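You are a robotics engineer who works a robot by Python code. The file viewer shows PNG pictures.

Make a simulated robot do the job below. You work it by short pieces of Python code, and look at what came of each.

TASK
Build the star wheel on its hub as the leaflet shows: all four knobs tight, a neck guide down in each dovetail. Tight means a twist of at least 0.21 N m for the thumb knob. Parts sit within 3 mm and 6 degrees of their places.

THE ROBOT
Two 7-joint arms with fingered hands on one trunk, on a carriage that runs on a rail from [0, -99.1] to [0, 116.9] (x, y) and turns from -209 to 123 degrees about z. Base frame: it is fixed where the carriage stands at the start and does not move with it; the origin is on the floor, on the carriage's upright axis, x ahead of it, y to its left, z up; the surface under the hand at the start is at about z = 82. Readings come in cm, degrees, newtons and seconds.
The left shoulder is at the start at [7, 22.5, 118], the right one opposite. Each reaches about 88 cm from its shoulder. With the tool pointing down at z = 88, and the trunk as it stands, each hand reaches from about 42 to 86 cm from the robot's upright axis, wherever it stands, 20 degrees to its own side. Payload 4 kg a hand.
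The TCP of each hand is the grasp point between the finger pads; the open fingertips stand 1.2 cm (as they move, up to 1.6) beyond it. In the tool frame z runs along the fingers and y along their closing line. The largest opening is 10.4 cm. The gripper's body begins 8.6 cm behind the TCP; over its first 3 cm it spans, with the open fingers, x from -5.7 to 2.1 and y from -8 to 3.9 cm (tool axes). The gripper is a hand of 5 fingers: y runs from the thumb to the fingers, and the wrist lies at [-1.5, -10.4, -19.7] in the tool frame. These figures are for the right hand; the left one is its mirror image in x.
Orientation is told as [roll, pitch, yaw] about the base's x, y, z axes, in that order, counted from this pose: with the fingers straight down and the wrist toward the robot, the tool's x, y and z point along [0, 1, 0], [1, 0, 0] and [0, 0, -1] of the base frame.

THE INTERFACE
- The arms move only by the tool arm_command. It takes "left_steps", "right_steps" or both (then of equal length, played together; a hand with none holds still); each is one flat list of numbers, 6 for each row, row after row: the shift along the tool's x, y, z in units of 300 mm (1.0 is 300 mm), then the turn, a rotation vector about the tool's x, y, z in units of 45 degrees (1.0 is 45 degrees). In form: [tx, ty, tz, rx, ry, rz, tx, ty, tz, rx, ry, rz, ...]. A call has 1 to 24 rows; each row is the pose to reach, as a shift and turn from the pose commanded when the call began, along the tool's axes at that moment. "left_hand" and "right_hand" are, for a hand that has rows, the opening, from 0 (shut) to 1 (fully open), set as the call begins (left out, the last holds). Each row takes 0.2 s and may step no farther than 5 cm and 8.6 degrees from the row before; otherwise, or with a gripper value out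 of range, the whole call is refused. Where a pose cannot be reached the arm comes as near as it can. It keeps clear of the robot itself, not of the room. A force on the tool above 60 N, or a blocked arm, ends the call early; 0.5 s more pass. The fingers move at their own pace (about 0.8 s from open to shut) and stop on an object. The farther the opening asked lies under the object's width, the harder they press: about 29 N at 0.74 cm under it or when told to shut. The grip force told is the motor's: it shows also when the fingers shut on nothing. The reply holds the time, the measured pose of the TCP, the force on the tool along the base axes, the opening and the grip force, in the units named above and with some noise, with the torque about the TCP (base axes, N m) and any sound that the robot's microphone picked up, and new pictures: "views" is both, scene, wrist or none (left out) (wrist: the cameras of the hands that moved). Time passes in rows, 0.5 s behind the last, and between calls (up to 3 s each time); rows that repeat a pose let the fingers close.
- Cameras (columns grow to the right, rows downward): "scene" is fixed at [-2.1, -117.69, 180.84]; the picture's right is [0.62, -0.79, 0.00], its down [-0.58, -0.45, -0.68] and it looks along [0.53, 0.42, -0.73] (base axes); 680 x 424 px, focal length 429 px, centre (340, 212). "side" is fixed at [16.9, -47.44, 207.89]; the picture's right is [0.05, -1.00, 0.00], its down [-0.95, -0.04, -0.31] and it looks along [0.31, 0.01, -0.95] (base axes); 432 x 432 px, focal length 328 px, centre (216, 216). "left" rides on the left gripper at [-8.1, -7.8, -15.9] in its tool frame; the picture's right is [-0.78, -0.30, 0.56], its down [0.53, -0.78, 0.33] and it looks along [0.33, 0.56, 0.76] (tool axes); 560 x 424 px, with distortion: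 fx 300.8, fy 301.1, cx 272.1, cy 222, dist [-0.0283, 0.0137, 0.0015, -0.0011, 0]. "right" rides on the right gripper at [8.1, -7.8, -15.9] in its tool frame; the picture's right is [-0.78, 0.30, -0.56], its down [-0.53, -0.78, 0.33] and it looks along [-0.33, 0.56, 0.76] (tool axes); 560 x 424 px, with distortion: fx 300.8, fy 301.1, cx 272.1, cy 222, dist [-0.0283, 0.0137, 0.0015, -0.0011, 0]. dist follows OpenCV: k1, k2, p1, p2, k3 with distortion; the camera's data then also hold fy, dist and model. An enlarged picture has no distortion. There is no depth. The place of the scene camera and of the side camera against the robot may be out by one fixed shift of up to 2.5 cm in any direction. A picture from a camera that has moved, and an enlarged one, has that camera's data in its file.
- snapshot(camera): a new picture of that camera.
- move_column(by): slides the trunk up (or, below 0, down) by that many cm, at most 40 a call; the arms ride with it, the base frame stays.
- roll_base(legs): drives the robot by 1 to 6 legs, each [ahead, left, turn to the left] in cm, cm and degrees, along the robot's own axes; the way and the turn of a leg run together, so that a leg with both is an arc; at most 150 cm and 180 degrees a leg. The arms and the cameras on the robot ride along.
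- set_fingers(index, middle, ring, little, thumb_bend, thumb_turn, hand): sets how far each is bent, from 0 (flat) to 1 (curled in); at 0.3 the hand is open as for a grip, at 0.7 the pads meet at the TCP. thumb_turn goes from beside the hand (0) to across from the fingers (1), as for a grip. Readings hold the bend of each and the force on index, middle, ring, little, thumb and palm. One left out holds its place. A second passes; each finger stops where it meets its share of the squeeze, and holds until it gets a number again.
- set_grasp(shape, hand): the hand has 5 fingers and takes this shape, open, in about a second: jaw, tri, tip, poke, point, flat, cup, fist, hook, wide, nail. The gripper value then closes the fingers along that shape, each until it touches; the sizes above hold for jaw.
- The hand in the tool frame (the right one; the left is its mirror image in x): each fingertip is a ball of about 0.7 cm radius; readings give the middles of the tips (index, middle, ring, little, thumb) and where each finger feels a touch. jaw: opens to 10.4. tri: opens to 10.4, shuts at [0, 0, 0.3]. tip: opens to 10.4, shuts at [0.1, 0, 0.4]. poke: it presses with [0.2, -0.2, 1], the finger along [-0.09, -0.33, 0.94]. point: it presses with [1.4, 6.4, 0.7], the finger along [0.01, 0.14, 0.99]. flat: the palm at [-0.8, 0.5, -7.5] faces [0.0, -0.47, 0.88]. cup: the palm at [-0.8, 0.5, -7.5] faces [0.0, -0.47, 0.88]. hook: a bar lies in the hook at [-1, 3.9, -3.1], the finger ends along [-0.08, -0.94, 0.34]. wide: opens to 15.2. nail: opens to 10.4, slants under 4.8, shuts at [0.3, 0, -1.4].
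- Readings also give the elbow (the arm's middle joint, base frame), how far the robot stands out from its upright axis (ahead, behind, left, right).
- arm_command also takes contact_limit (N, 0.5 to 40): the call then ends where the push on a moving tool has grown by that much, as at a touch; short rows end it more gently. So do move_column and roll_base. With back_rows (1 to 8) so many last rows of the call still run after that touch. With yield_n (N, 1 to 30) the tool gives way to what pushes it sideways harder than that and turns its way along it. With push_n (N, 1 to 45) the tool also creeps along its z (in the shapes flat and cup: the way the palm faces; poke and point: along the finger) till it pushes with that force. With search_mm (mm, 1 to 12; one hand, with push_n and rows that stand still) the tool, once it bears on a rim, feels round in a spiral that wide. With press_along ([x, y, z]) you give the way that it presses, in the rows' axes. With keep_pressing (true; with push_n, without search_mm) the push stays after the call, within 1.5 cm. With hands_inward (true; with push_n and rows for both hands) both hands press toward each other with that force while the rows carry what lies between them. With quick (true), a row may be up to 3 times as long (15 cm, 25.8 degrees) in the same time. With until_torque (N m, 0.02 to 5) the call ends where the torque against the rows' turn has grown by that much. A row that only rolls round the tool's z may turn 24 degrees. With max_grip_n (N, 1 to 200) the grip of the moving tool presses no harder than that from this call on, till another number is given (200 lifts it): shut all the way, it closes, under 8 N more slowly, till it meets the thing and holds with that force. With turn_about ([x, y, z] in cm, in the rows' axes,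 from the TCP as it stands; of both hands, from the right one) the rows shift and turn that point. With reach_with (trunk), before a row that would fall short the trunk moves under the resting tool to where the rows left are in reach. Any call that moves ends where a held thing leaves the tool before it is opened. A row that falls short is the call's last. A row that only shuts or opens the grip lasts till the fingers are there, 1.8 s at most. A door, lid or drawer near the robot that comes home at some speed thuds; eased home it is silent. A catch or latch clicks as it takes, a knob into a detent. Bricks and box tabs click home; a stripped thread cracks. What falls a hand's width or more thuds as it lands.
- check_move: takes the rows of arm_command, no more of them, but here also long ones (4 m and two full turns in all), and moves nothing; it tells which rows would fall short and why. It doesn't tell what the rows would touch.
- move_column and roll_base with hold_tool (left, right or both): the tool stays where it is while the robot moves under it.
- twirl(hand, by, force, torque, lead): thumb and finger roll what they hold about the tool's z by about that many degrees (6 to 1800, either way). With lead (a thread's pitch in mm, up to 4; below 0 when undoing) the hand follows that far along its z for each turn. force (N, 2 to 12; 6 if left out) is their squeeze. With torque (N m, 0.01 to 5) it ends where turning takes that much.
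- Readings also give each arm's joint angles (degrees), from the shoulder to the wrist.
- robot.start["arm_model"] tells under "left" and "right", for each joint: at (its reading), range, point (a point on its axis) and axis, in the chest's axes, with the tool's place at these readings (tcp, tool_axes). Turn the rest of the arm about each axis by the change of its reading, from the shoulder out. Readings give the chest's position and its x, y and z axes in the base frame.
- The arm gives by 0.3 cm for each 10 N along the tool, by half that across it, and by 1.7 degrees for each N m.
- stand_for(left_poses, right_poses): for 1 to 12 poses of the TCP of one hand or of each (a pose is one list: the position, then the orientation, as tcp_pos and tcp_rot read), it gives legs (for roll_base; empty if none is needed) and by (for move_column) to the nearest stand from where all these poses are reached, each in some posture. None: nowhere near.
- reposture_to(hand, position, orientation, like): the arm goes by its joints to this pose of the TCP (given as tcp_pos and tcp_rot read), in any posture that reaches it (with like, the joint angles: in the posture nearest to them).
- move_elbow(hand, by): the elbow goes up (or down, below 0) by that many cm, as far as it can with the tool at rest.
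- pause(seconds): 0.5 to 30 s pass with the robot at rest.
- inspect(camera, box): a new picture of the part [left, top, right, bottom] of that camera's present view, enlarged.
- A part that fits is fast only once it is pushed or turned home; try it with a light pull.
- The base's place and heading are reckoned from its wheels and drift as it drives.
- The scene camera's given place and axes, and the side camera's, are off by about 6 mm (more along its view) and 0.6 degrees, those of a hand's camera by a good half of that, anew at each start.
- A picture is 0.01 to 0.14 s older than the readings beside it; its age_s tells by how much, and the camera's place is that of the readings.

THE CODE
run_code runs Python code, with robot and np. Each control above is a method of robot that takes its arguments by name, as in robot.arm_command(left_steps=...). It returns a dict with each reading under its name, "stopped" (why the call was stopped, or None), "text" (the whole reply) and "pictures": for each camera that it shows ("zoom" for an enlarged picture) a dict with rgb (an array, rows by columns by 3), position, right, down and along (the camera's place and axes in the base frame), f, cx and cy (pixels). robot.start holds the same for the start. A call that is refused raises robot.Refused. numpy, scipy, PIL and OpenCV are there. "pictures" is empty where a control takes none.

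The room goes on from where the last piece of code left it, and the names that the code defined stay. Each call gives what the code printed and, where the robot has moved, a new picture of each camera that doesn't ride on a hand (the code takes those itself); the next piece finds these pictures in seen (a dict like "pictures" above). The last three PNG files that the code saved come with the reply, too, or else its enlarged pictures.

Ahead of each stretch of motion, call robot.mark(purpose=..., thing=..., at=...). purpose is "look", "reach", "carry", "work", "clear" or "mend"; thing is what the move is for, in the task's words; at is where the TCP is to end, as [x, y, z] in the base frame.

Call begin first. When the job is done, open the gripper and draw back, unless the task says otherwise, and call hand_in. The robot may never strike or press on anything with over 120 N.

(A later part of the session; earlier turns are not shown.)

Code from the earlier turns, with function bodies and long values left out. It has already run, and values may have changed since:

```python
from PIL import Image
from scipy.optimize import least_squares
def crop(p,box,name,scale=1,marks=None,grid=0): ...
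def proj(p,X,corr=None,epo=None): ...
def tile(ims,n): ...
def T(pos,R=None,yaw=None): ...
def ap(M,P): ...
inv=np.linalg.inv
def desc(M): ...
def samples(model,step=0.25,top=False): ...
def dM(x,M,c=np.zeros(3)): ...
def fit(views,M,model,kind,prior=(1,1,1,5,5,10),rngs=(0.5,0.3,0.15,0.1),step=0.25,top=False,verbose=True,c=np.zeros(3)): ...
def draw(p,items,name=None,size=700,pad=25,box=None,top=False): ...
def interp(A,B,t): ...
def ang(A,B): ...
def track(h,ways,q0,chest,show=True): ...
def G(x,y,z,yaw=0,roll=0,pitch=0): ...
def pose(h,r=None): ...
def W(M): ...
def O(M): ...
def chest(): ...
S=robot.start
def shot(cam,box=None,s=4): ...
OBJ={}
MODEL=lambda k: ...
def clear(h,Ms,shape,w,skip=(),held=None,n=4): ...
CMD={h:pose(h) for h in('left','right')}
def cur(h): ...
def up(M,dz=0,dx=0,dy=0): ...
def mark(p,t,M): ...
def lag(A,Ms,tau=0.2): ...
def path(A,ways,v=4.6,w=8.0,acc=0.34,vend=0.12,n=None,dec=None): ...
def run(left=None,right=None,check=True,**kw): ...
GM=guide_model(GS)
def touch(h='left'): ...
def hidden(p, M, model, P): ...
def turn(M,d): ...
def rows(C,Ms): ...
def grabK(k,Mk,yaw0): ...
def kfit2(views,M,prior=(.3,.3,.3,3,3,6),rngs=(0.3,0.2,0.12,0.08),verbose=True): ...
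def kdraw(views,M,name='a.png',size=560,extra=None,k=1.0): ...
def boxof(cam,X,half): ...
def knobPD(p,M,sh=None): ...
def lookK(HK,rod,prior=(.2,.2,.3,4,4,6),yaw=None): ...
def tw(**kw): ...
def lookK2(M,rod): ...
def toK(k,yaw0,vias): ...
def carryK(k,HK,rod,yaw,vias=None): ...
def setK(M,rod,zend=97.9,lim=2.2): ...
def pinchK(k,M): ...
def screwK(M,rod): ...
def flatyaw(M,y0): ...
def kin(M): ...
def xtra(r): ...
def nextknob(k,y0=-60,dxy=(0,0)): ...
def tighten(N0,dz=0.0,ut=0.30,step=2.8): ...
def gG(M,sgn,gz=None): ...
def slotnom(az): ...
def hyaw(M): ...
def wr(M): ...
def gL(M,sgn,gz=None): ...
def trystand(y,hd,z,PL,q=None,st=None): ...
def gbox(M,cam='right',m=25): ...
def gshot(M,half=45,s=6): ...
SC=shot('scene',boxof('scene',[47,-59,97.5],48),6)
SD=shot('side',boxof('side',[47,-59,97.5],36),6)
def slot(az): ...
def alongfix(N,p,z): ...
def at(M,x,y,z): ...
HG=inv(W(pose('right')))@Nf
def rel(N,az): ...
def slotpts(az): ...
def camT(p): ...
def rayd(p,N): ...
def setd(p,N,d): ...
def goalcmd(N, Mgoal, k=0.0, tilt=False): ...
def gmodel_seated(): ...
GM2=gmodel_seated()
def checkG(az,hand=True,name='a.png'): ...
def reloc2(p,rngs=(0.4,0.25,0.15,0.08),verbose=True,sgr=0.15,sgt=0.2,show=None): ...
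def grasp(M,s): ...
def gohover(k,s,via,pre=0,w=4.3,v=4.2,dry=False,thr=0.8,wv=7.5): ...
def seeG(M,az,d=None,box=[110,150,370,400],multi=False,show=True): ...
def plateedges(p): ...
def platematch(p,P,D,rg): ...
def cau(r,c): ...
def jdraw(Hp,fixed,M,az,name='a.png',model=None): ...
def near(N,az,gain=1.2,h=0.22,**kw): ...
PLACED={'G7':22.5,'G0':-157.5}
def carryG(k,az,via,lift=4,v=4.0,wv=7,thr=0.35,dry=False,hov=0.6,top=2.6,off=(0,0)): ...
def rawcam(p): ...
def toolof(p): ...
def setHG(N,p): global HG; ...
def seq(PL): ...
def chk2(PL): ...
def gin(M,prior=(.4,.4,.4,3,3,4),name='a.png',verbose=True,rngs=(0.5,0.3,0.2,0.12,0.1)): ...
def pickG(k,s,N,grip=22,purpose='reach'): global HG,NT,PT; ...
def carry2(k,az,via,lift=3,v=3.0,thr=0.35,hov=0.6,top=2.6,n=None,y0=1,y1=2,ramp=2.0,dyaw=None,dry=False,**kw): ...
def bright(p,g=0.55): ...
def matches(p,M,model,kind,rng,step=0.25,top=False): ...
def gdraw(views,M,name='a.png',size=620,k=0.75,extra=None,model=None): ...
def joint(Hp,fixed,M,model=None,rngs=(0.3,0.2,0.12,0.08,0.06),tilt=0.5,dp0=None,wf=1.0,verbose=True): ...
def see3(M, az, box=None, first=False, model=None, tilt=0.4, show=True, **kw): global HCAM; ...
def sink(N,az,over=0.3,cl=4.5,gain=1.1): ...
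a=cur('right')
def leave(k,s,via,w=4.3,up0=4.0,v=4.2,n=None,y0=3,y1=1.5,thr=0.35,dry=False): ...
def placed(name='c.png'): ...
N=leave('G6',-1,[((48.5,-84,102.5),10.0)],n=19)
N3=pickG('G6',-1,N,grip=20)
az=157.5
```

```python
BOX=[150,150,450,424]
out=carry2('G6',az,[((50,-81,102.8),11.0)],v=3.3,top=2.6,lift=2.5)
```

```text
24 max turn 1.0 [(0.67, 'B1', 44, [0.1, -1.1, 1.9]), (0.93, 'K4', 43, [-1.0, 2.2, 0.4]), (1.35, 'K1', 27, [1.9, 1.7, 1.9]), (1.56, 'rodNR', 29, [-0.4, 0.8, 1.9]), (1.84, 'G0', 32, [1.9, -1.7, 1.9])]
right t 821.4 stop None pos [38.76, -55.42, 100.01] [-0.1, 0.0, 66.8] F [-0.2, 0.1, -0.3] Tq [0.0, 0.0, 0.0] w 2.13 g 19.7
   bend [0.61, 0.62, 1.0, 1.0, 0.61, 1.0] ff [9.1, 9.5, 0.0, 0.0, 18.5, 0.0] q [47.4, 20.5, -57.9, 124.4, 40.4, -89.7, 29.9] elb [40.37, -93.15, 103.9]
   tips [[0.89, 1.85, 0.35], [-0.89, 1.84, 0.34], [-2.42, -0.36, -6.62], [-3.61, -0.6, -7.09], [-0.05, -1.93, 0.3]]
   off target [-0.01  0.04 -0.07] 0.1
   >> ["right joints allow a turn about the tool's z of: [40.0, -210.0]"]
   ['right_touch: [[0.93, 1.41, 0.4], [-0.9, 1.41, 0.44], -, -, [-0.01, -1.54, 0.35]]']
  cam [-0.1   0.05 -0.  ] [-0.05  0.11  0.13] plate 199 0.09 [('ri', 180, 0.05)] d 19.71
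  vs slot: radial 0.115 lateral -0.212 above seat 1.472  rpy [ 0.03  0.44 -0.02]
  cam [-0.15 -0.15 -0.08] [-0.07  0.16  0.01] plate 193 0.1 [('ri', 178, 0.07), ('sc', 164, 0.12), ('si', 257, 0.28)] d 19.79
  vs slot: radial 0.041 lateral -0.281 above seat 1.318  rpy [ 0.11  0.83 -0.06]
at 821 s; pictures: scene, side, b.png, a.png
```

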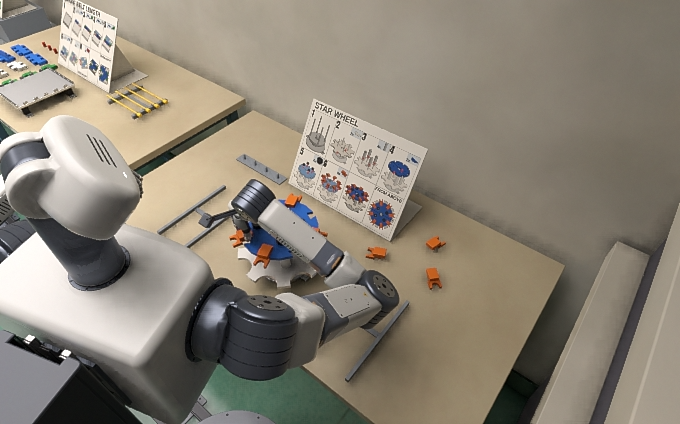

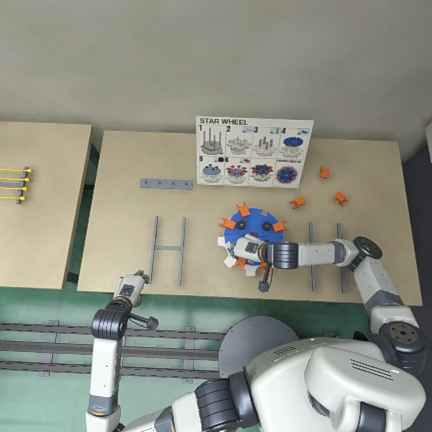

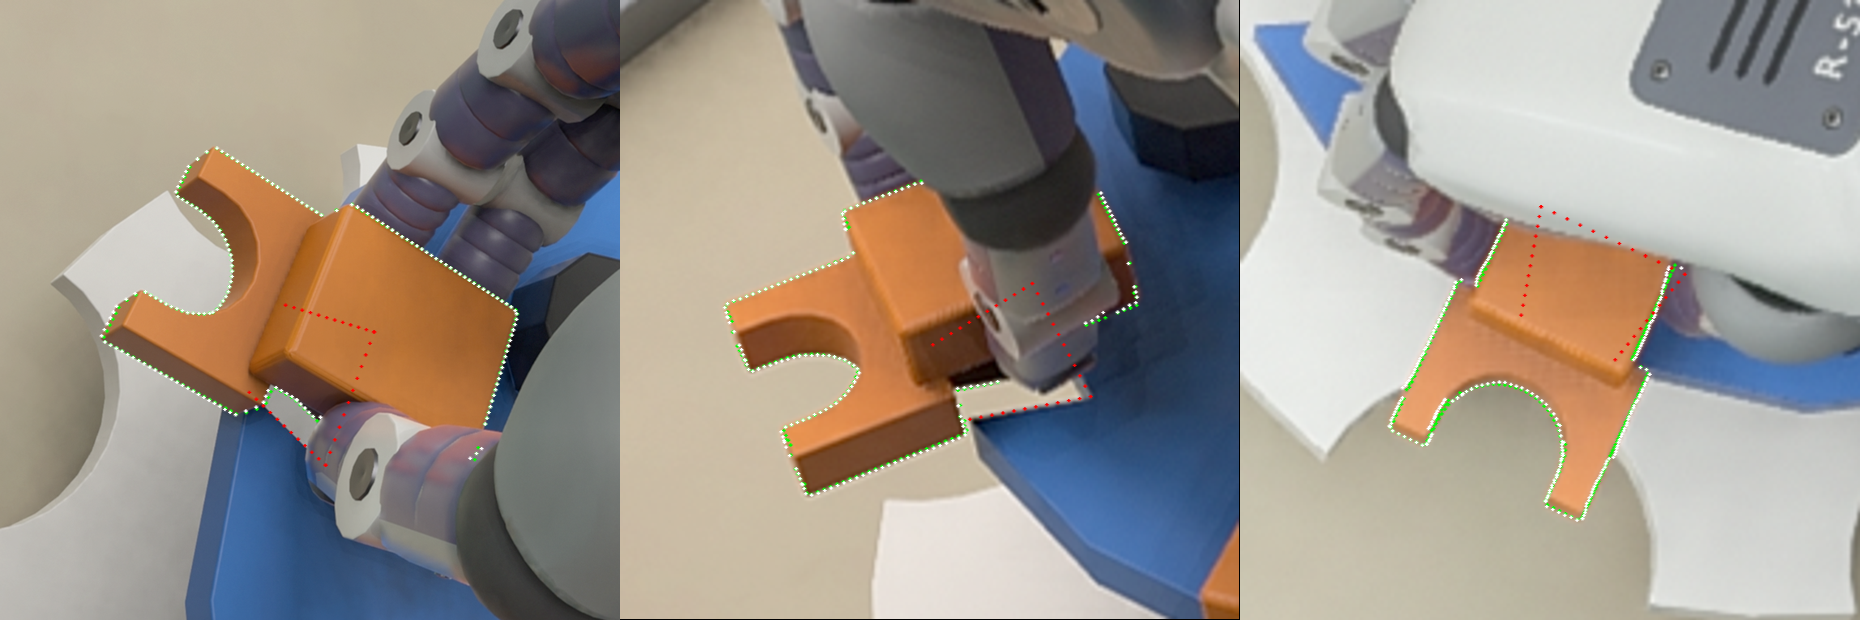

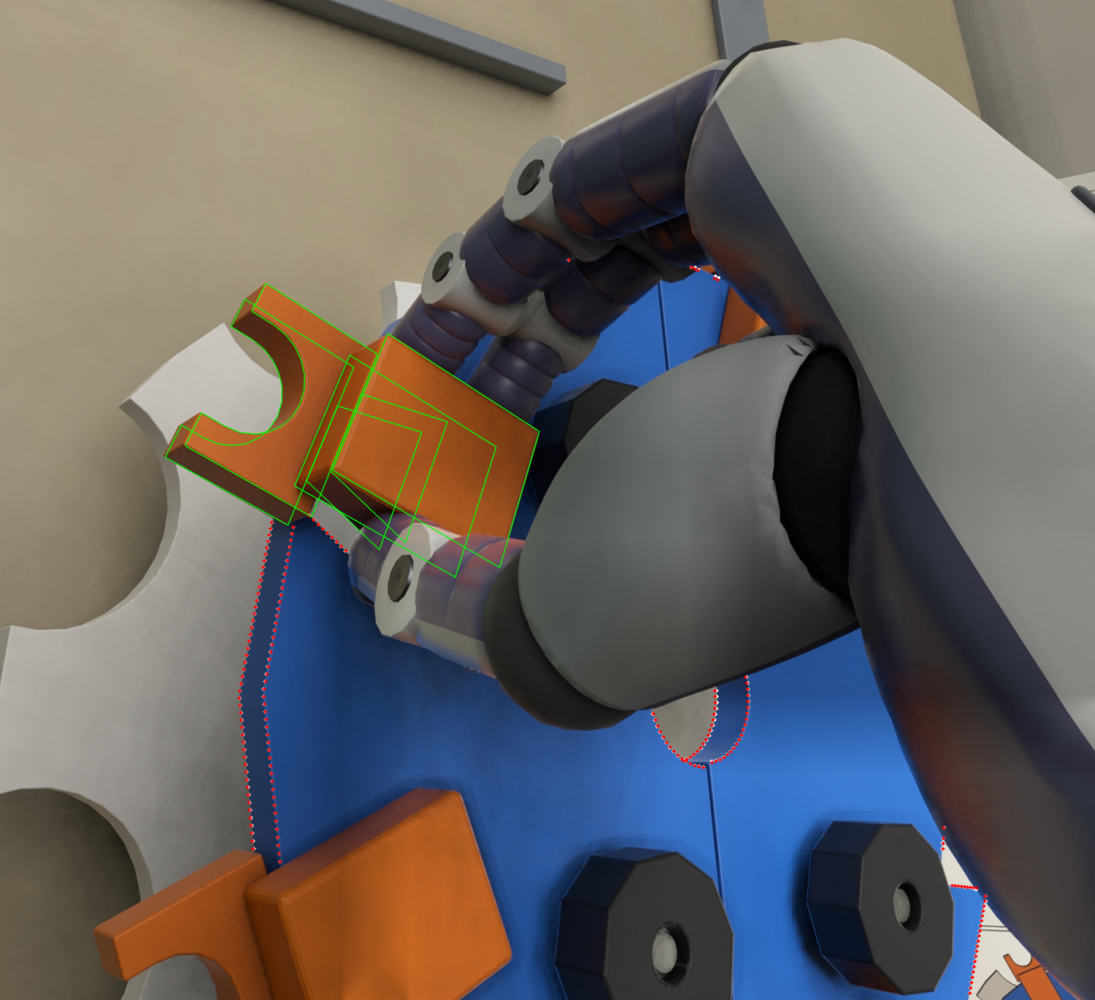

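```python
def near(N,az,gain=1.1,h=0.24,grip=13):
    a=cur('right'); G1=up(slot(az),0.911+h); g=goalcmd(N,G1,tilt=False); g[:2,3]=a[:2,3]+(g[:2,3]-a[:2,3])*gain
    mark('carry','neck guide',g); r=run(right=[interp(a,g,0.6),g,g],check=False,max_grip_n=grip); touch('right')
    if r['stopped']: return None
    return see3(None,az)
N,D,pp=out
N,D,pp=near(N,az)
```

```text
right t 822.5 stop None pos [38.57, -55.68, 99.93] [-0.1, -0.1, 66.7] F [0.6, 1.1, -0.6] Tq [0.0, 0.0, -0.01] w 2.17 g 13.0
   bend [0.62, 0.61, 1.0, 1.0, 0.61, 1.0] ff [7.0, 6.3, 0.0, 0.1, 13.3, 0.0] q [46.9, 21.1, -57.9, 125.1, 40.3, -89.5, 29.9] elb [40.07, -93.37, 103.63]
   tips [[0.89, 1.85, 0.35], [-0.89, 1.84, 0.34], [-2.42, -0.36, -6.62], [-3.61, -0.6, -7.09], [-0.05, -1.93, 0.3]]
   off target [-0.12  0.07  0.04] 0.19
   >> ["right joints allow a turn about the tool's z of: [40.0, -210.0]"]
   ['right_touch: [[0.88, 1.36, 0.37], [-0.93, 1.3, 0.41], -, -, [0.06, -1.48, 0.37]]']
  cam [0.01 0.03 0.01] [-0.01  0.16  0.17] plate 177 0.09 [('ri', 183, 0.05)] d 19.68
  vs slot: radial 0.069 lateral 0.221 above seat 1.363  rpy [0.11 0.5  0.09]
  cam [-0.16 -0.16 -0.04] [-0.01  0.23  0.02] plate 167 0.11 [('ri', 180, 0.07), ('sc', 158, 0.11), ('si', 261, 0.15)] d 19.75
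  vs slot: radial -0.005 lateral 0.162 above seat 1.188  rpy [0.17 0.43 0.32]
at 823 s; pictures: scene, side, b.png, a.png
```

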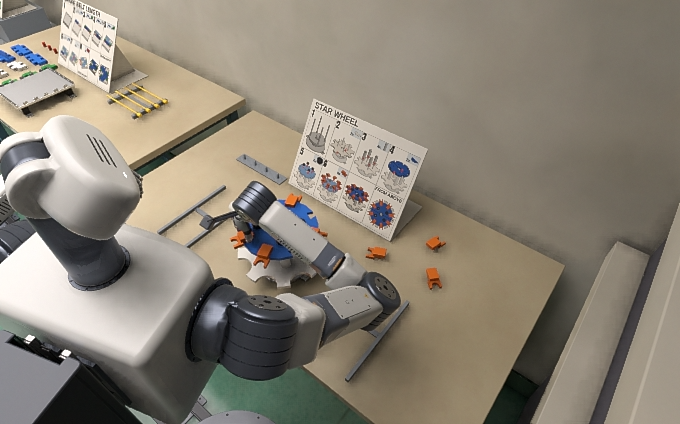

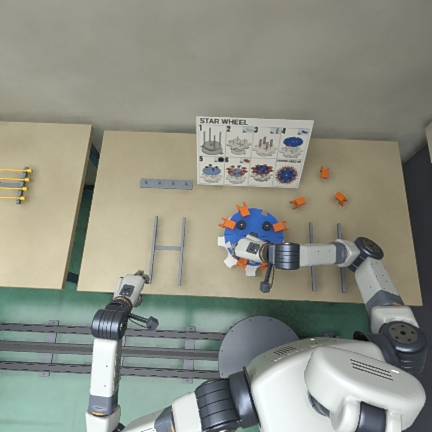

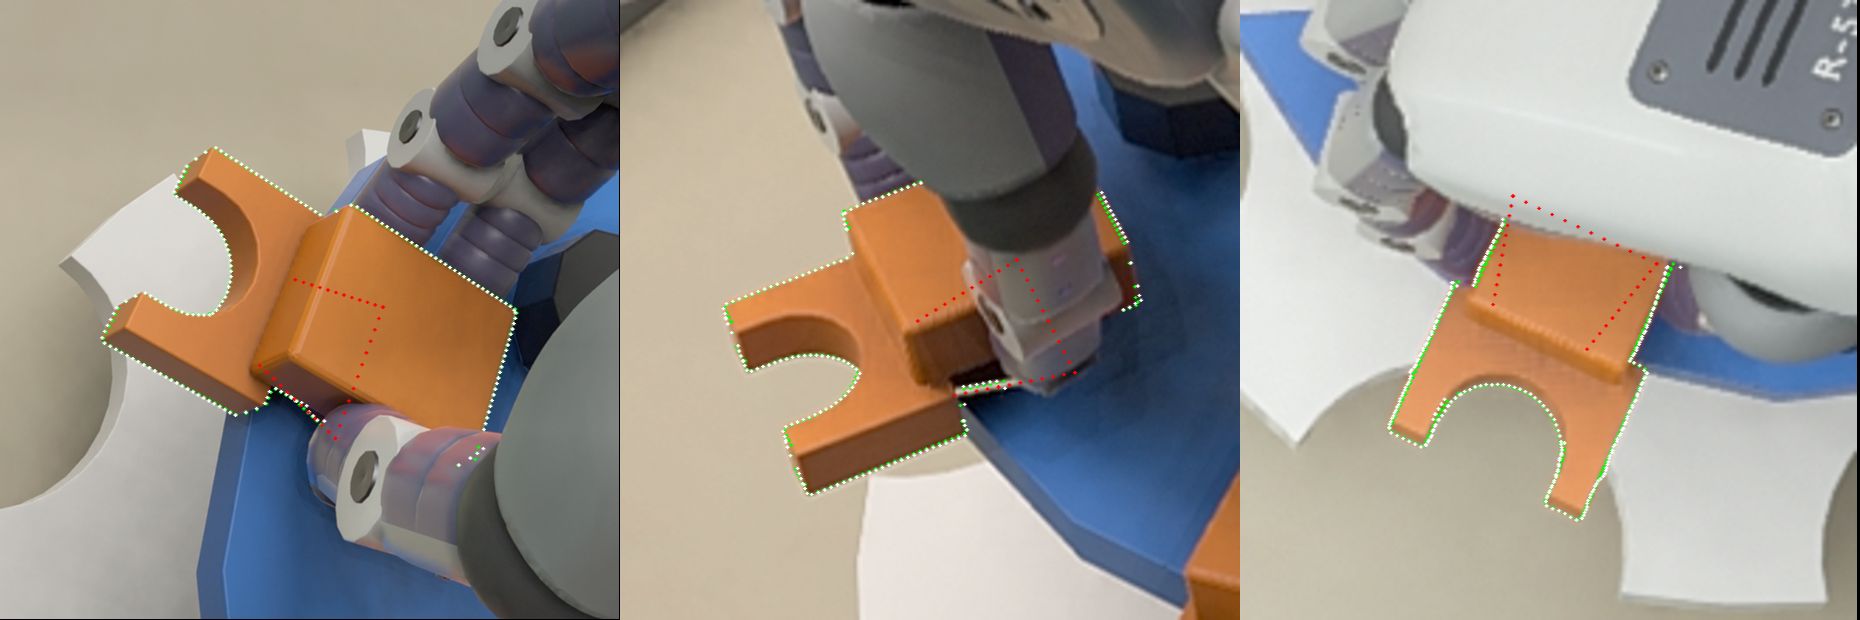

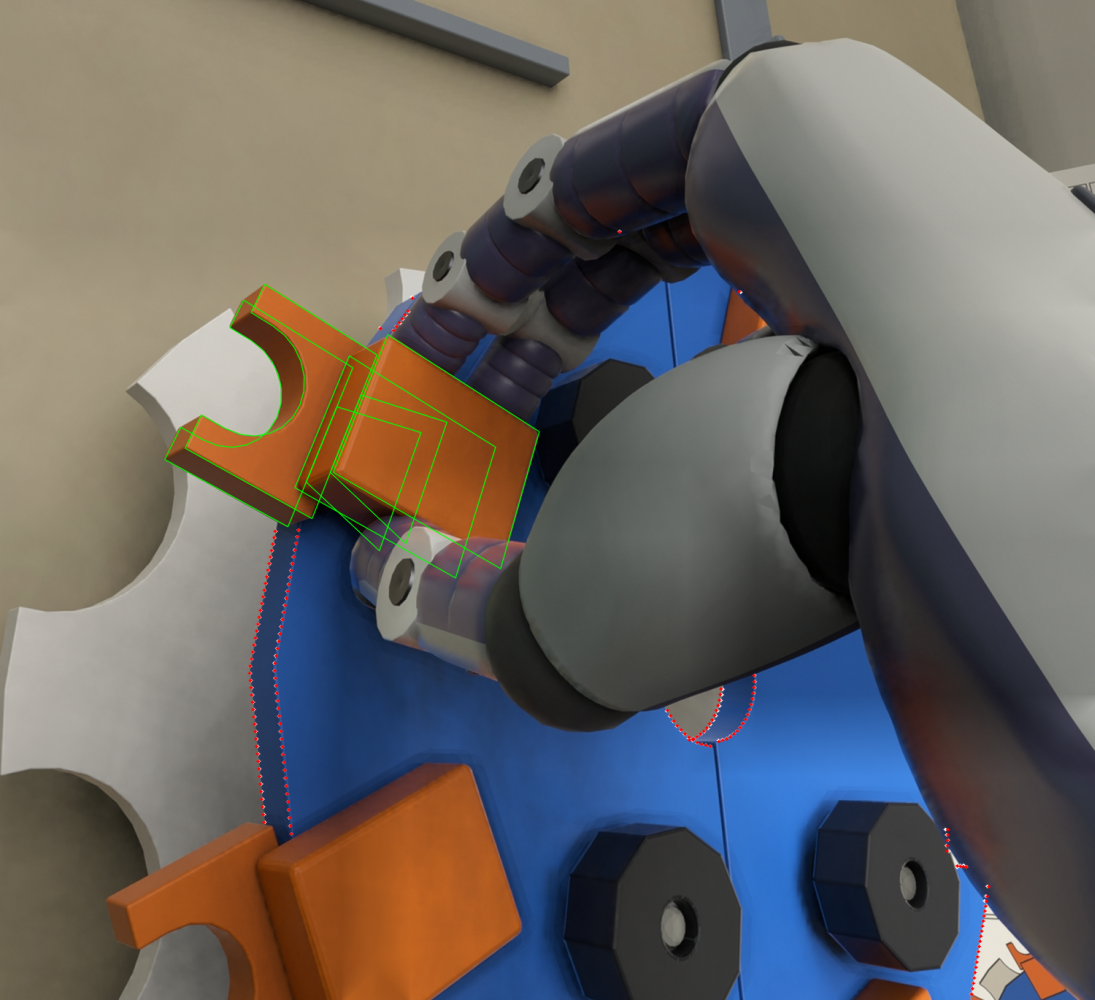

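```python
N,D,pp=sink(N,az,gain=1.0,over=0.25,cl=5)
```

```text
right t 825.0 stop None pos [38.71, -55.47, 98.57] [-0.2, -0.1, 66.7] F [0.2, 0.2, 2.9] Tq [-0.02, 0.0, 0.01] w 2.06 g 13.1
   bend [0.64, 0.63, 1.0, 1.0, 0.62, 1.0] ff [3.9, 4.2, 0.0, 0.1, 8.5, 0.1] q [45.7, 21.5, -58.7, 124.3, 38.9, -87.7, 29.2] elb [39.82, -93.92, 103.56]
   tips [[0.68, 1.51, 0.3], [-0.85, 1.5, 0.45], [-2.42, -0.36, -6.62], [-3.61, -0.6, -7.09], [-0.07, -1.64, 0.21]]
   off target [0.   0.11 0.09] 0.27
   >> ["right joints allow a turn about the tool's z of: [40.0, -210.0]"]
   ['right_touch: [[0.79, 1.42, 0.36], [-0.68, 1.42, 0.71], -, -, [-0.06, -1.4, 0.23]]']
  rows 11 went down 1.36 of 1.19
  cam [0.03 0.08 0.01] [0.05 0.12 0.22] plate 156 0.11 [('ri', 176, 0.08)] d 19.67
  vs slot: radial 0.022 lateral 0.030 above seat 0.210  rpy [2.   0.2  0.51]
  cam [-0.05 -0.11 -0.04] [0.04 0.16 0.1 ] plate 152 0.13 [('ri', 169, 0.09), ('sc', 162, 0.12), ('si', 229, 0.27)] d 19.72
  vs slot: radial -0.051 lateral -0.017 above seat 0.073  rpy [2.25 0.58 0.5 ]
at 825 s; pictures: scene, side, b.png, a.png
```

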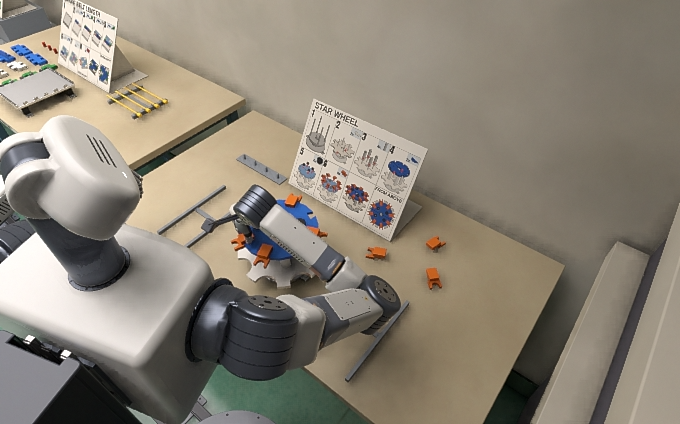

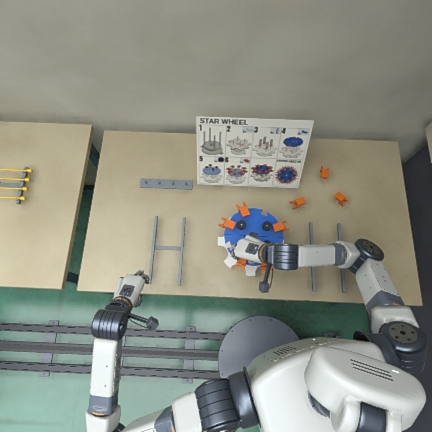

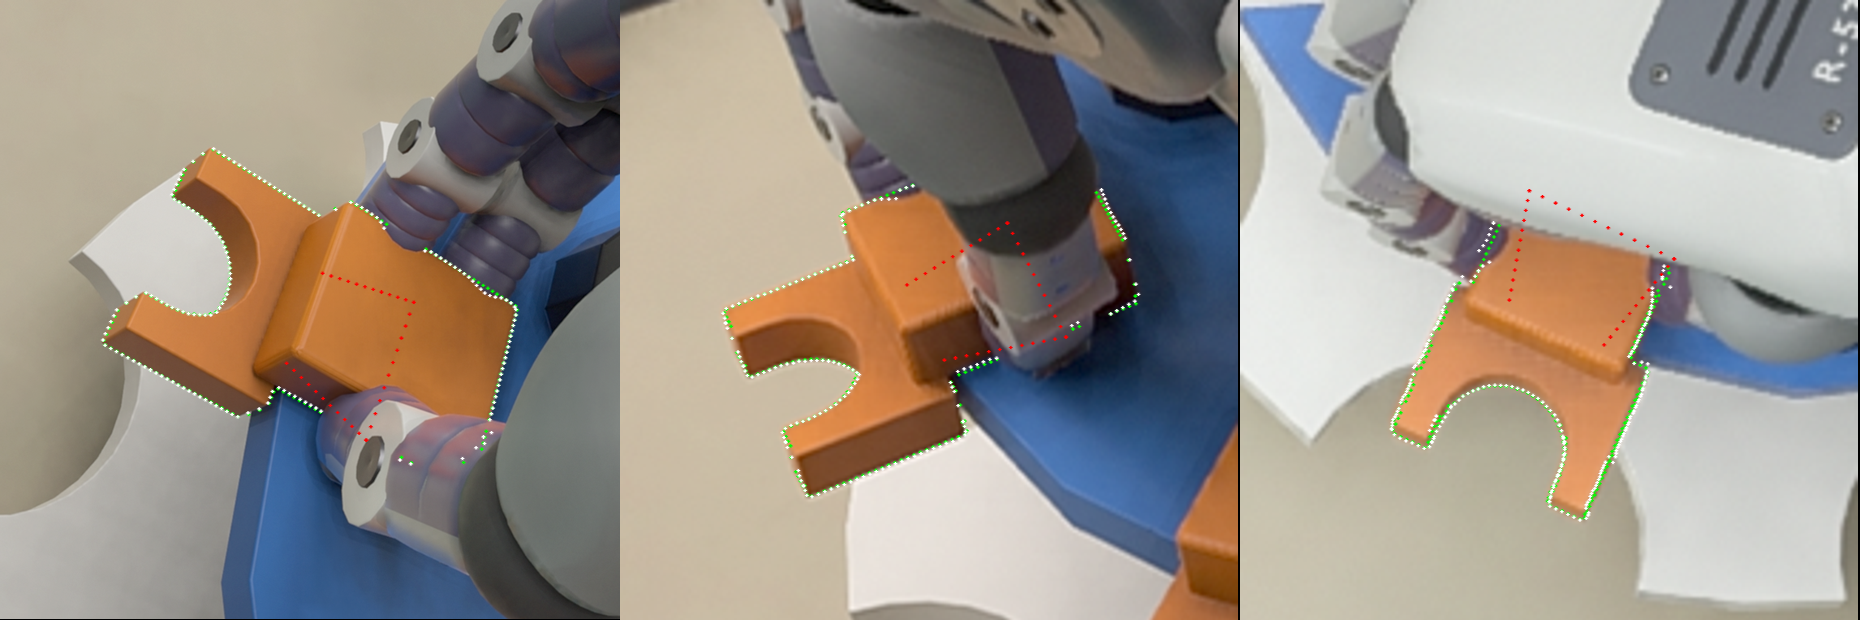

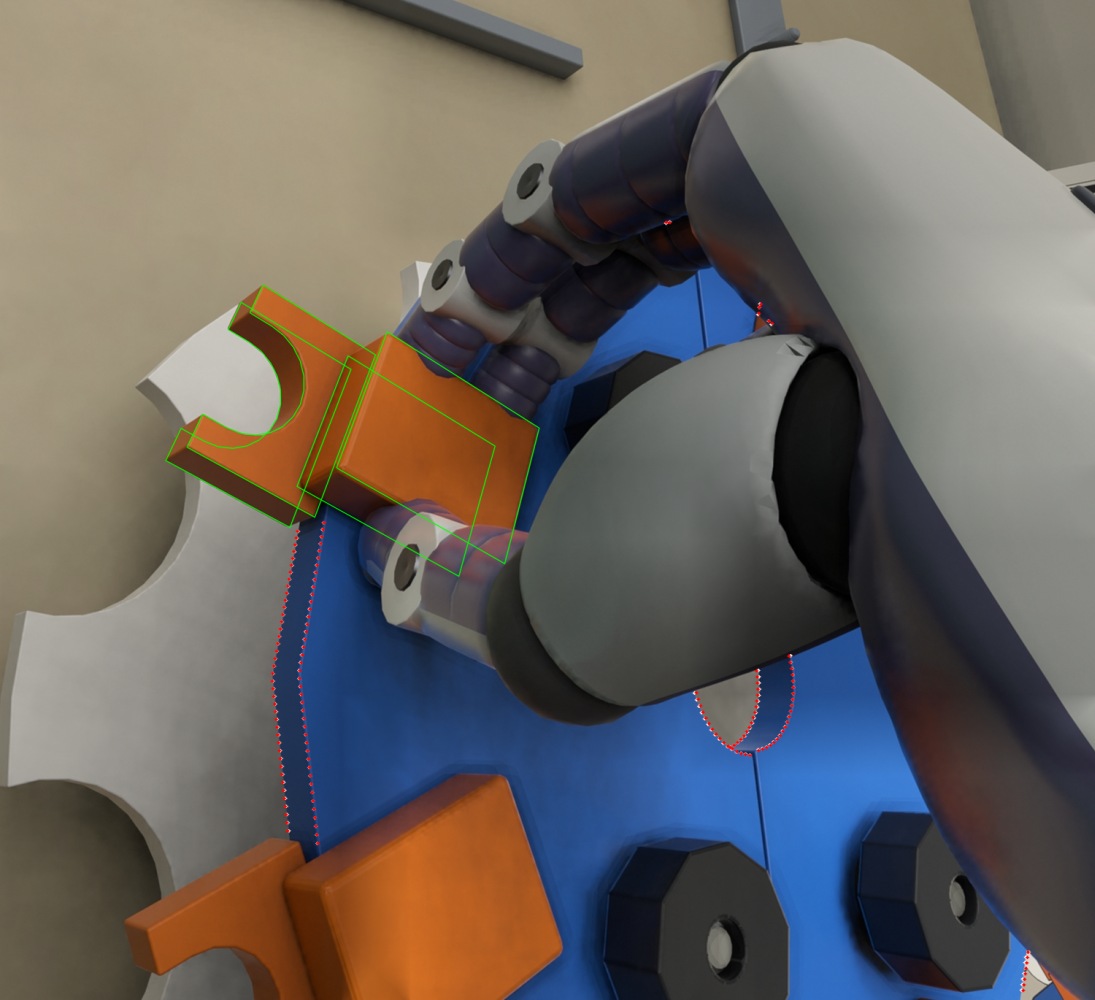

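```python
OBJ['G6']=slot(az); PLACED['G6']=az
N=leave('G2',-1,[((62.5,-76.5,102.7),8.0)],up0=4.1)
if N is not None: o=placed()
```

```text
18 max turn 4.5 [(0.98, 'K4', 1, [-1.0, 2.8, 0.4]), (1.18, 'G6', 0, [-1.0, 2.8, 0.4]), (2.01, 'K1', 5, [-0.0, -2.8, 0.2]), (2.1, 'K2', 8, [-1.0, 2.8, 0.4]), (2.01, 'K1', 0, [-0.0, -2.8, 0.2])]
right t 829.7 stop None pos [66.35, -79.38, 87.35] [0.1, -0.4, 24.0] F [0.3, -0.4, 0.1] Tq [-0.01, 0.0, 0.01] w 4.22 g 0.0
   bend [0.54, 0.54, 0.95, 0.96, 0.55, 1.0] ff [0.1, 0.0, 0.0, 0.0, 0.1, 0.0] q [32.0, 43.7, -37.4, 94.8, 36.2, -62.5, 27.2] elb [34.85, -107.84, 104.81]
   tips [[0.76, 2.8, 0.4], [-0.93, 2.82, 0.43], [-2.54, -0.71, -5.48], [-3.66, -0.87, -6.17], [-0.07, -2.96, 0.24]]
   off target [ 0.12  0.12 -0.11] 0.31
   >> ["right joints allow a turn about the tool's z of: [170.0, -130.0]"]
[ 65.87 -79.58  82.15  -0.47  -0.23 113.99] [('ri', 189, 0.05)]
  vs map [-0.16 -0.23  0.  ] tool by picture [ 66.11 -79.51  87.31] by reading [ 66.24 -79.48  87.35]
G7 22.5 2  vs slot: radial 0.008 lateral -0.015 above seat 0.019  rpy [ 0.56  0.9  -0.51]
G0 -157.5 2  vs slot: radial -0.095 lateral -0.053 above seat -0.004  rpy [ 0.02  0.55 -0.64]
G1 -67.5 2  vs slot: radial -0.115 lateral -0.139 above seat 0.016  rpy [-0.37  0.51 -0.67]
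G5 67.5 2  vs slot: radial -0.003 lateral 0.021 above seat 0.017  rpy [ 0.25  0.62 -0.4 ]
G6 157.5 2  vs slot: radial -0.064 lateral -0.082 above seat 0.000  rpy [0.02 0.33 0.72]
at 830 s; pictures: scene, side, a.png, c.png
```

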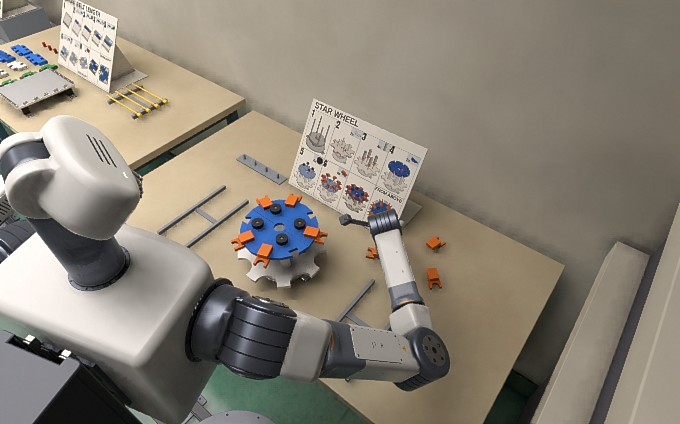

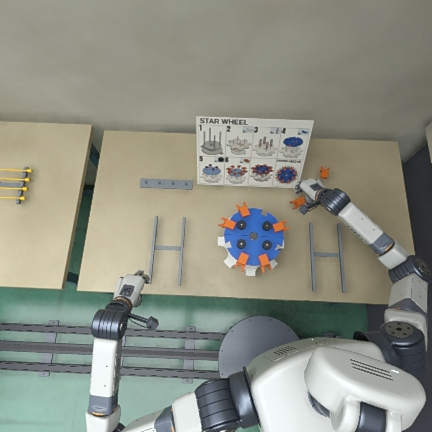

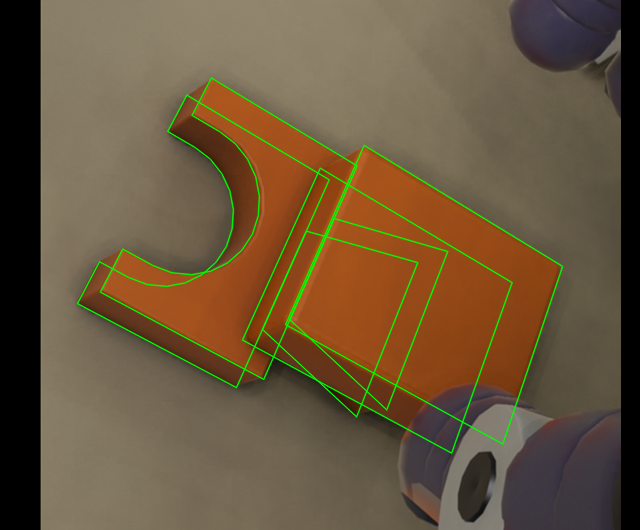

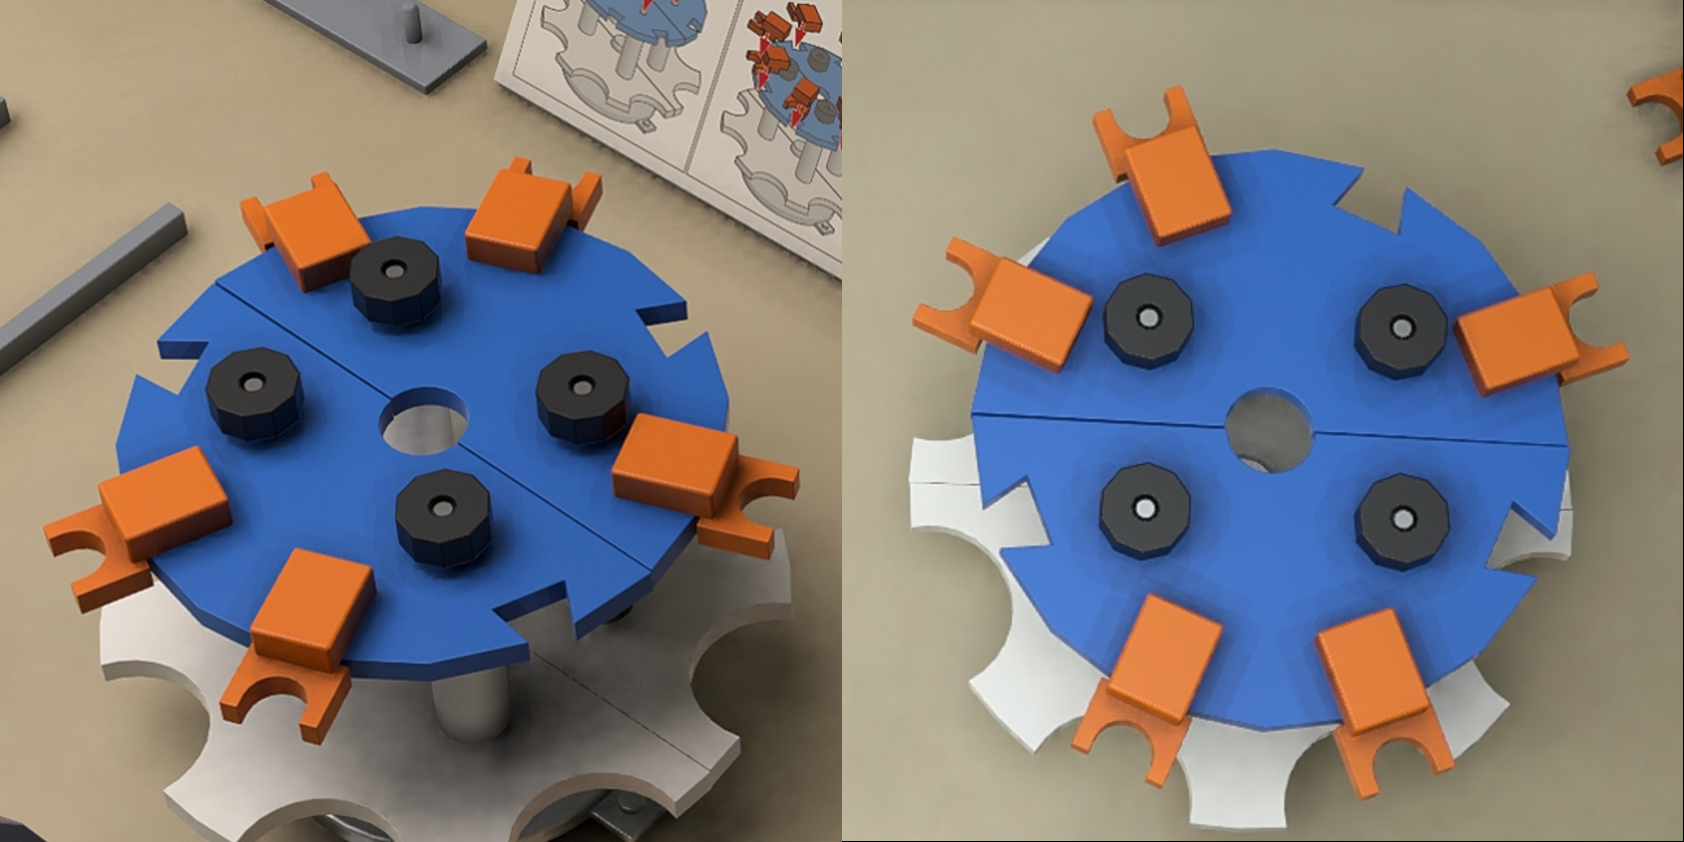

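```python
def pfit2(V,k,verbose=True):
    M=OBJ[k].copy(); M0=M.copy(); P,D=samples(MODEL(k),0.15); m=(D[:,2]==0); P,D=P[m],D[m]; x=np.zeros(6); sg=np.r_[.2,.2,.05,np.radians([.15,.15,1])]
    for rg in(0.25,0.15,0.1,0.07):
        ms=[]
        for p in V:
            v=~hidden(p,M,MODEL(k),P)&(P[:,0]>0.1); i,q,n,ppc=platematch(p,ap(M,P[v]),D[v]@M[:3,:3].T,rg); ms.append((p,ppc,P[v][i],q,n))
        def res(x):
            N=dM(x,M0,np.array([5,0,0.])); return np.concatenate([cau(((proj(p,ap(N,Q))-q)*n).sum(1)/(0.02*ppc),1+rg*6)*0.35 for p,ppc,Q,q,n in ms]+[x/sg])
        x=least_squares(res,x,x_scale=sg).x; M=dM(x,M0,np.array([5,0,0.]))
    if verbose: print(k,desc(M0),'->',desc(M),[len(Q) for p,ppc,Q,q,n in ms])
    return M
def wheel(update=True,knobs=False):
    V=[shot('scene',boxof('scene',[47,-59,97.5],54),6),shot('side',boxof('side',[47,-59,97.5],42),6)]
    for k in('B1','B2'):
        M=pfit2(V,k)
        if update: OBJ[k]=M
    if knobs:
        for k in('K1','K2','K3','K4'):
            print(k,round(desc(OBJ[k])[5],1),end=''); kfit2([dict(p) for p in V if not p.pop('f32',None) is 0],OBJ[k],prior=(.1,.1,.1,.3,.3,6),rngs=(0.2,0.12,0.08))
    return V
V=wheel(knobs=True); o=placed()
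```

```text
code240:19: SyntaxWarning: "is not" with 'int' literal. Did you mean "!="?
  print(k,round(desc(OBJ[k])[5],1),end=''); kfit2([dict(p) for p in V if not p.pop('f32',None) is 0],OBJ[k],prior=(.1,.1,.1,.3,.3,6),rngs=(0.2,0.12,0.08))
B1 [ 46.98 -59.1   97.57   0.1    0.12 179.2 ] -> [ 46.99 -59.06  97.56   0.1    0.2  179.29] [383, 391]
B2 [ 47.03 -59.02  97.52  -0.1   -0.24  -0.39] -> [ 47.01 -58.99  97.55  -0.05   0.02  -0.84] [233, 247]
K1 4.4  knob bottom [ 43.56 -63.4   97.58] top [ 43.57 -63.4   99.5 ] tilt [ 0.4 -0.2] yaw 4.8 [('sc', 143, 0.11), ('si', 138, 0.22)]
K2 28.8  knob bottom [ 50.35 -63.4   97.59] top [ 50.36 -63.4   99.5 ] tilt [0.5 0.1] yaw 31.9 [('sc', 142, 0.1), ('si', 145, 0.21)]
K3 0.3  knob bottom [ 50.35 -54.61  97.58] top [ 50.37 -54.61  99.49] tilt [0.8 0. ] yaw 5.4 [('sc', 144, 0.14), ('si', 145, 0.21)]
K4 -3.2  knob bottom [ 43.56 -54.62  97.58] top [ 43.59 -54.61  99.49] tilt [0.9 0.1] yaw -1.8 [('sc', 144, 0.1), ('si', 145, 0.2)]
G7 22.5 2  vs slot: radial 0.023 lateral 0.016 above seat 0.031  rpy [ 0.34  0.7  -0.06]
G0 -157.5 2  vs slot: radial -0.072 lateral -0.032 above seat 0.012  rpy [ 0.01  0.47 -0.73]
G1 -67.5 2  vs slot: radial -0.075 lateral -0.053 above seat 0.014  rpy [-0.14  0.36 -0.23]
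G5 67.5 2  vs slot: radial -0.020 lateral 0.055 above seat 0.002  rpy [-0.    0.57  0.04]
G6 157.5 2  vs slot: radial -0.074 lateral -0.056 above seat 0.016  rpy [0.04 0.27 0.62]
at 830 s; pictures: c.png
```

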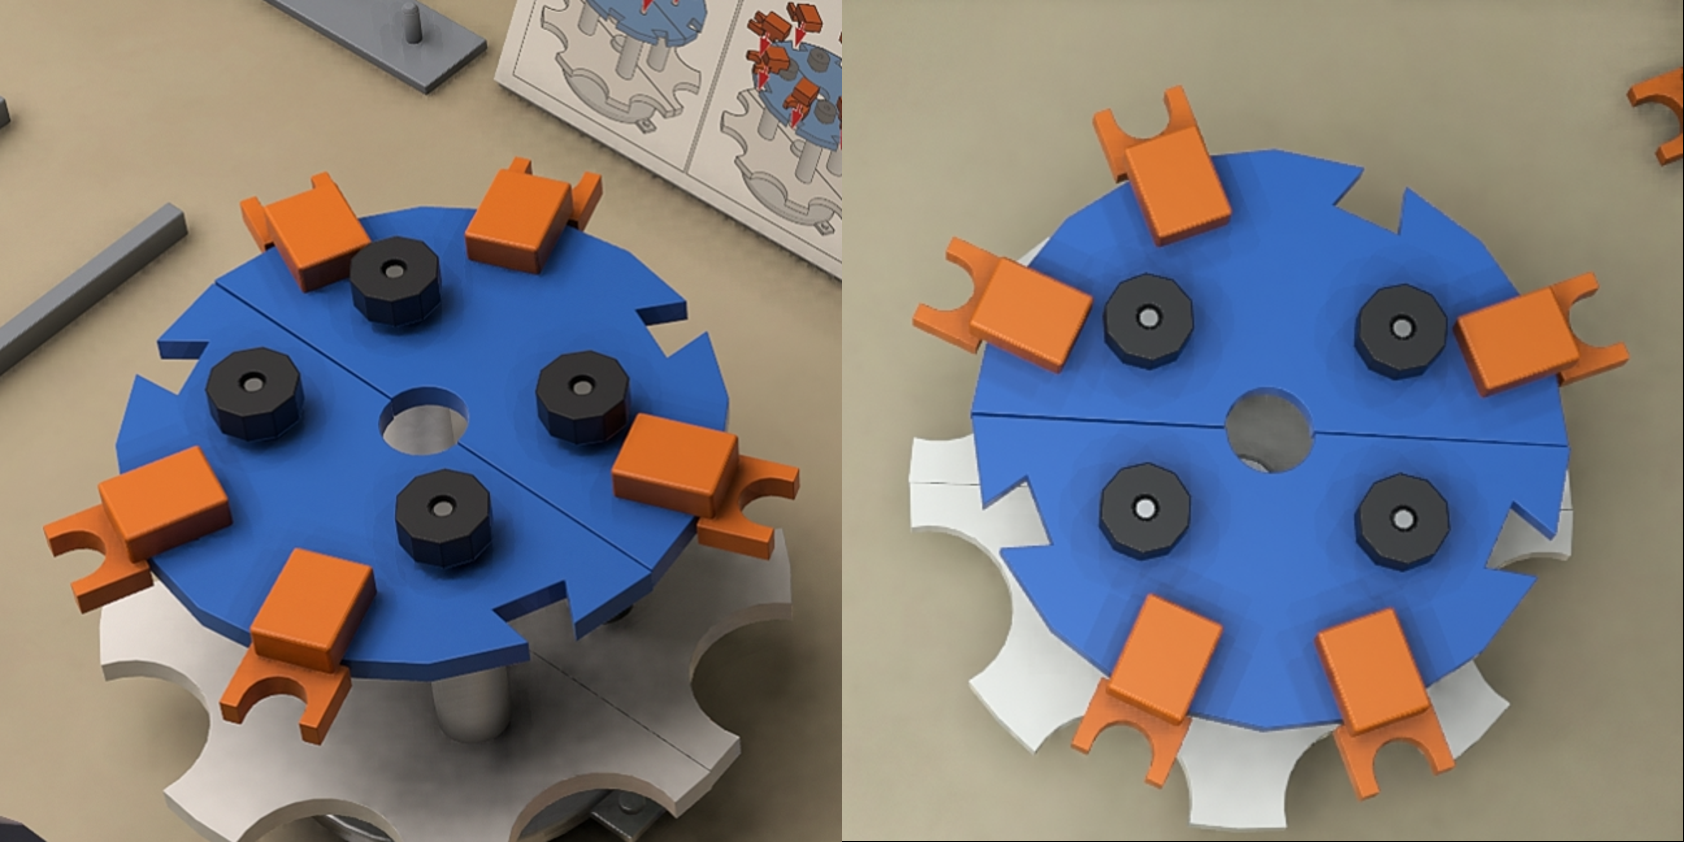

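```python
def kyaw(V,tag):
    U=[]
    for p in V:
        q={k:v for k,v in p.items() if k not in('f32','gam')}; U.append(q)
    o=[]
    for k in('K1','K2','K3','K4'):
        M=kfit2(U,OBJ[k],prior=(.1,.1,.1,.3,.3,6),rngs=(0.2,0.12,0.08),verbose=False); o.append((k,round(desc(M)[5],1),round(M[2,3],2)))
    print(tag,o)
kyaw([SC,SD],'732 s'); kyaw(V,'830 s'); kyaw([SC],'732 sc'); kyaw(V[:1],'830 sc'); kyaw([SD],'732 si'); kyaw(V[1:],'830 si')
Image.fromarray(tile([crop(SD,[90,100,350,330],None,3.2),crop(V[1],[126,136,386,366],None,3.2)],2)).save('a.png')
```

```text
732 s [('K1', np.float64(3.9), np.float64(97.59)), ('K2', np.float64(29.0), np.float64(97.58)), ('K3', np.float64(1.2), np.float64(97.57)), ('K4', np.float64(-2.3), np.float64(97.58))]
830 s [('K1', np.float64(4.8), np.float64(97.58)), ('K2', np.float64(31.9), np.float64(97.59)), ('K3', np.float64(5.4), np.float64(97.58)), ('K4', np.float64(-1.8), np.float64(97.58))]
732 sc [('K1', np.float64(3.8), np.float64(97.58)), ('K2', np.float64(28.9), np.float64(97.54)), ('K3', np.float64(0.8), np.float64(97.54)), ('K4', np.float64(-2.6), np.float64(97.57))]
830 sc [('K1', np.float64(4.7), np.float64(97.57)), ('K2', np.float64(32.1), np.float64(97.5)), ('K3', np.float64(5.2), np.float64(97.54)), ('K4', np.float64(-2.1), np.float64(97.58))]
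732 si [('K1', np.float64(4.0), np.float64(98.67)), ('K2', np.float64(29.1), np.float64(98.35)), ('K3', np.float64(1.2), np.float64(98.59)), ('K4', np.float64(-2.5), np.float64(98.89))]
830 si [('K1', np.float64(4.8), np.float64(98.71)), ('K2', np.float64(31.8), np.float64(98.45)), ('K3', np.float64(5.6), np.float64(98.7)), ('K4', np.float64(-1.8), np.float64(98.91))]
at 830 s; pictures: a.png
```

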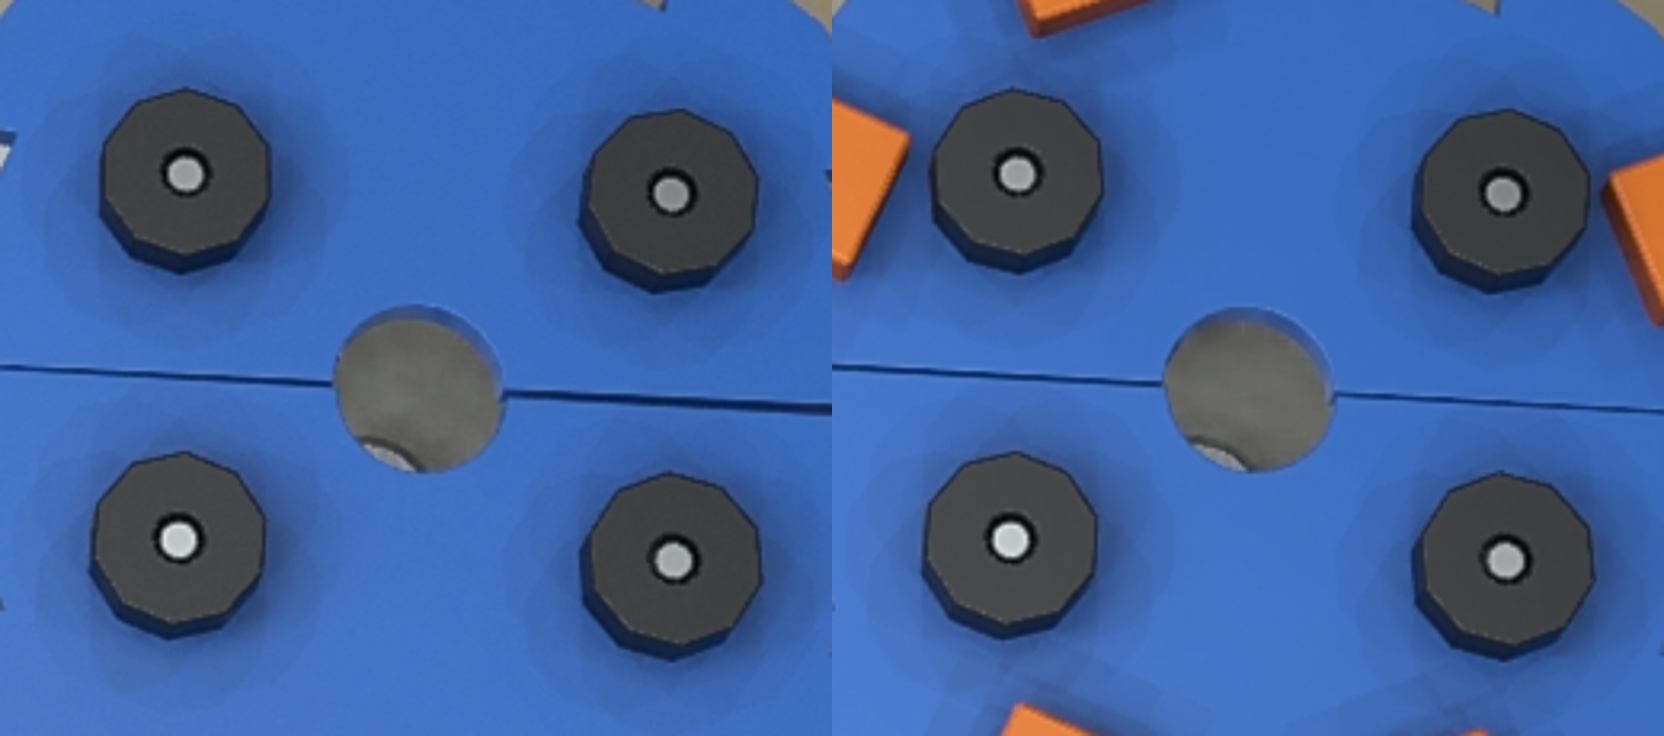

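```python
N3=pickG('G2',-1,N,grip=19)
```

```text
>> ["right joints allow a turn about the tool's z of: [160.0, -120.0]"]
  at [65.98, -79.7, 84.18] [0.0, 0.1, 24.0] [-0.2, 0.4, 0.4] None
[ 65.83 -79.53  82.1   -0.04  -0.02 113.92] [('ri', 200, 0.07)]
  in tool [0.27 0.1  2.  ]
  err [ 0.02  0.1  -0.02]
right t 833.6 stop None pos [65.97, -79.72, 84.16] [0.0, 0.1, 24.0] F [0.0, -1.2, -0.5] Tq [-0.01, 0.0, -0.02] w 2.14 g 19.7
   bend [0.62, 0.63, 1.0, 1.0, 0.6, 1.0] ff [9.0, 8.7, 0.1, 0.0, 17.6, 0.0] q [29.8, 42.7, -38.1, 91.9, 34.7, -58.9, 26.7] elb [33.84, -107.69, 103.44]
   tips [[0.81, 1.72, 0.41], [-0.94, 1.69, 0.36], [-2.5, -0.71, -6.23], [-3.65, -0.71, -6.78], [-0.1, -2.0, 0.34]]
   off target [-0.04  0.02 -0.03] 0.07
   >> ["right joints allow a turn about the tool's z of: [160.0, -120.0]"]
   ['right_touch: [[0.81, 1.29, 0.4], [-0.93, 1.18, 0.23], -, -, [-0.04, -1.48, 0.28]]']
[ 65.62 -79.59  82.11   0.21  -0.18 113.56] [('ri', 174, 0.07)]
  in tool [ 0.29 -0.1   1.97]
  free d 19.63  table d 19.59
  HG [ 0.29 -0.1   1.97]
at 834 s; pictures: scene, side, a.png
```

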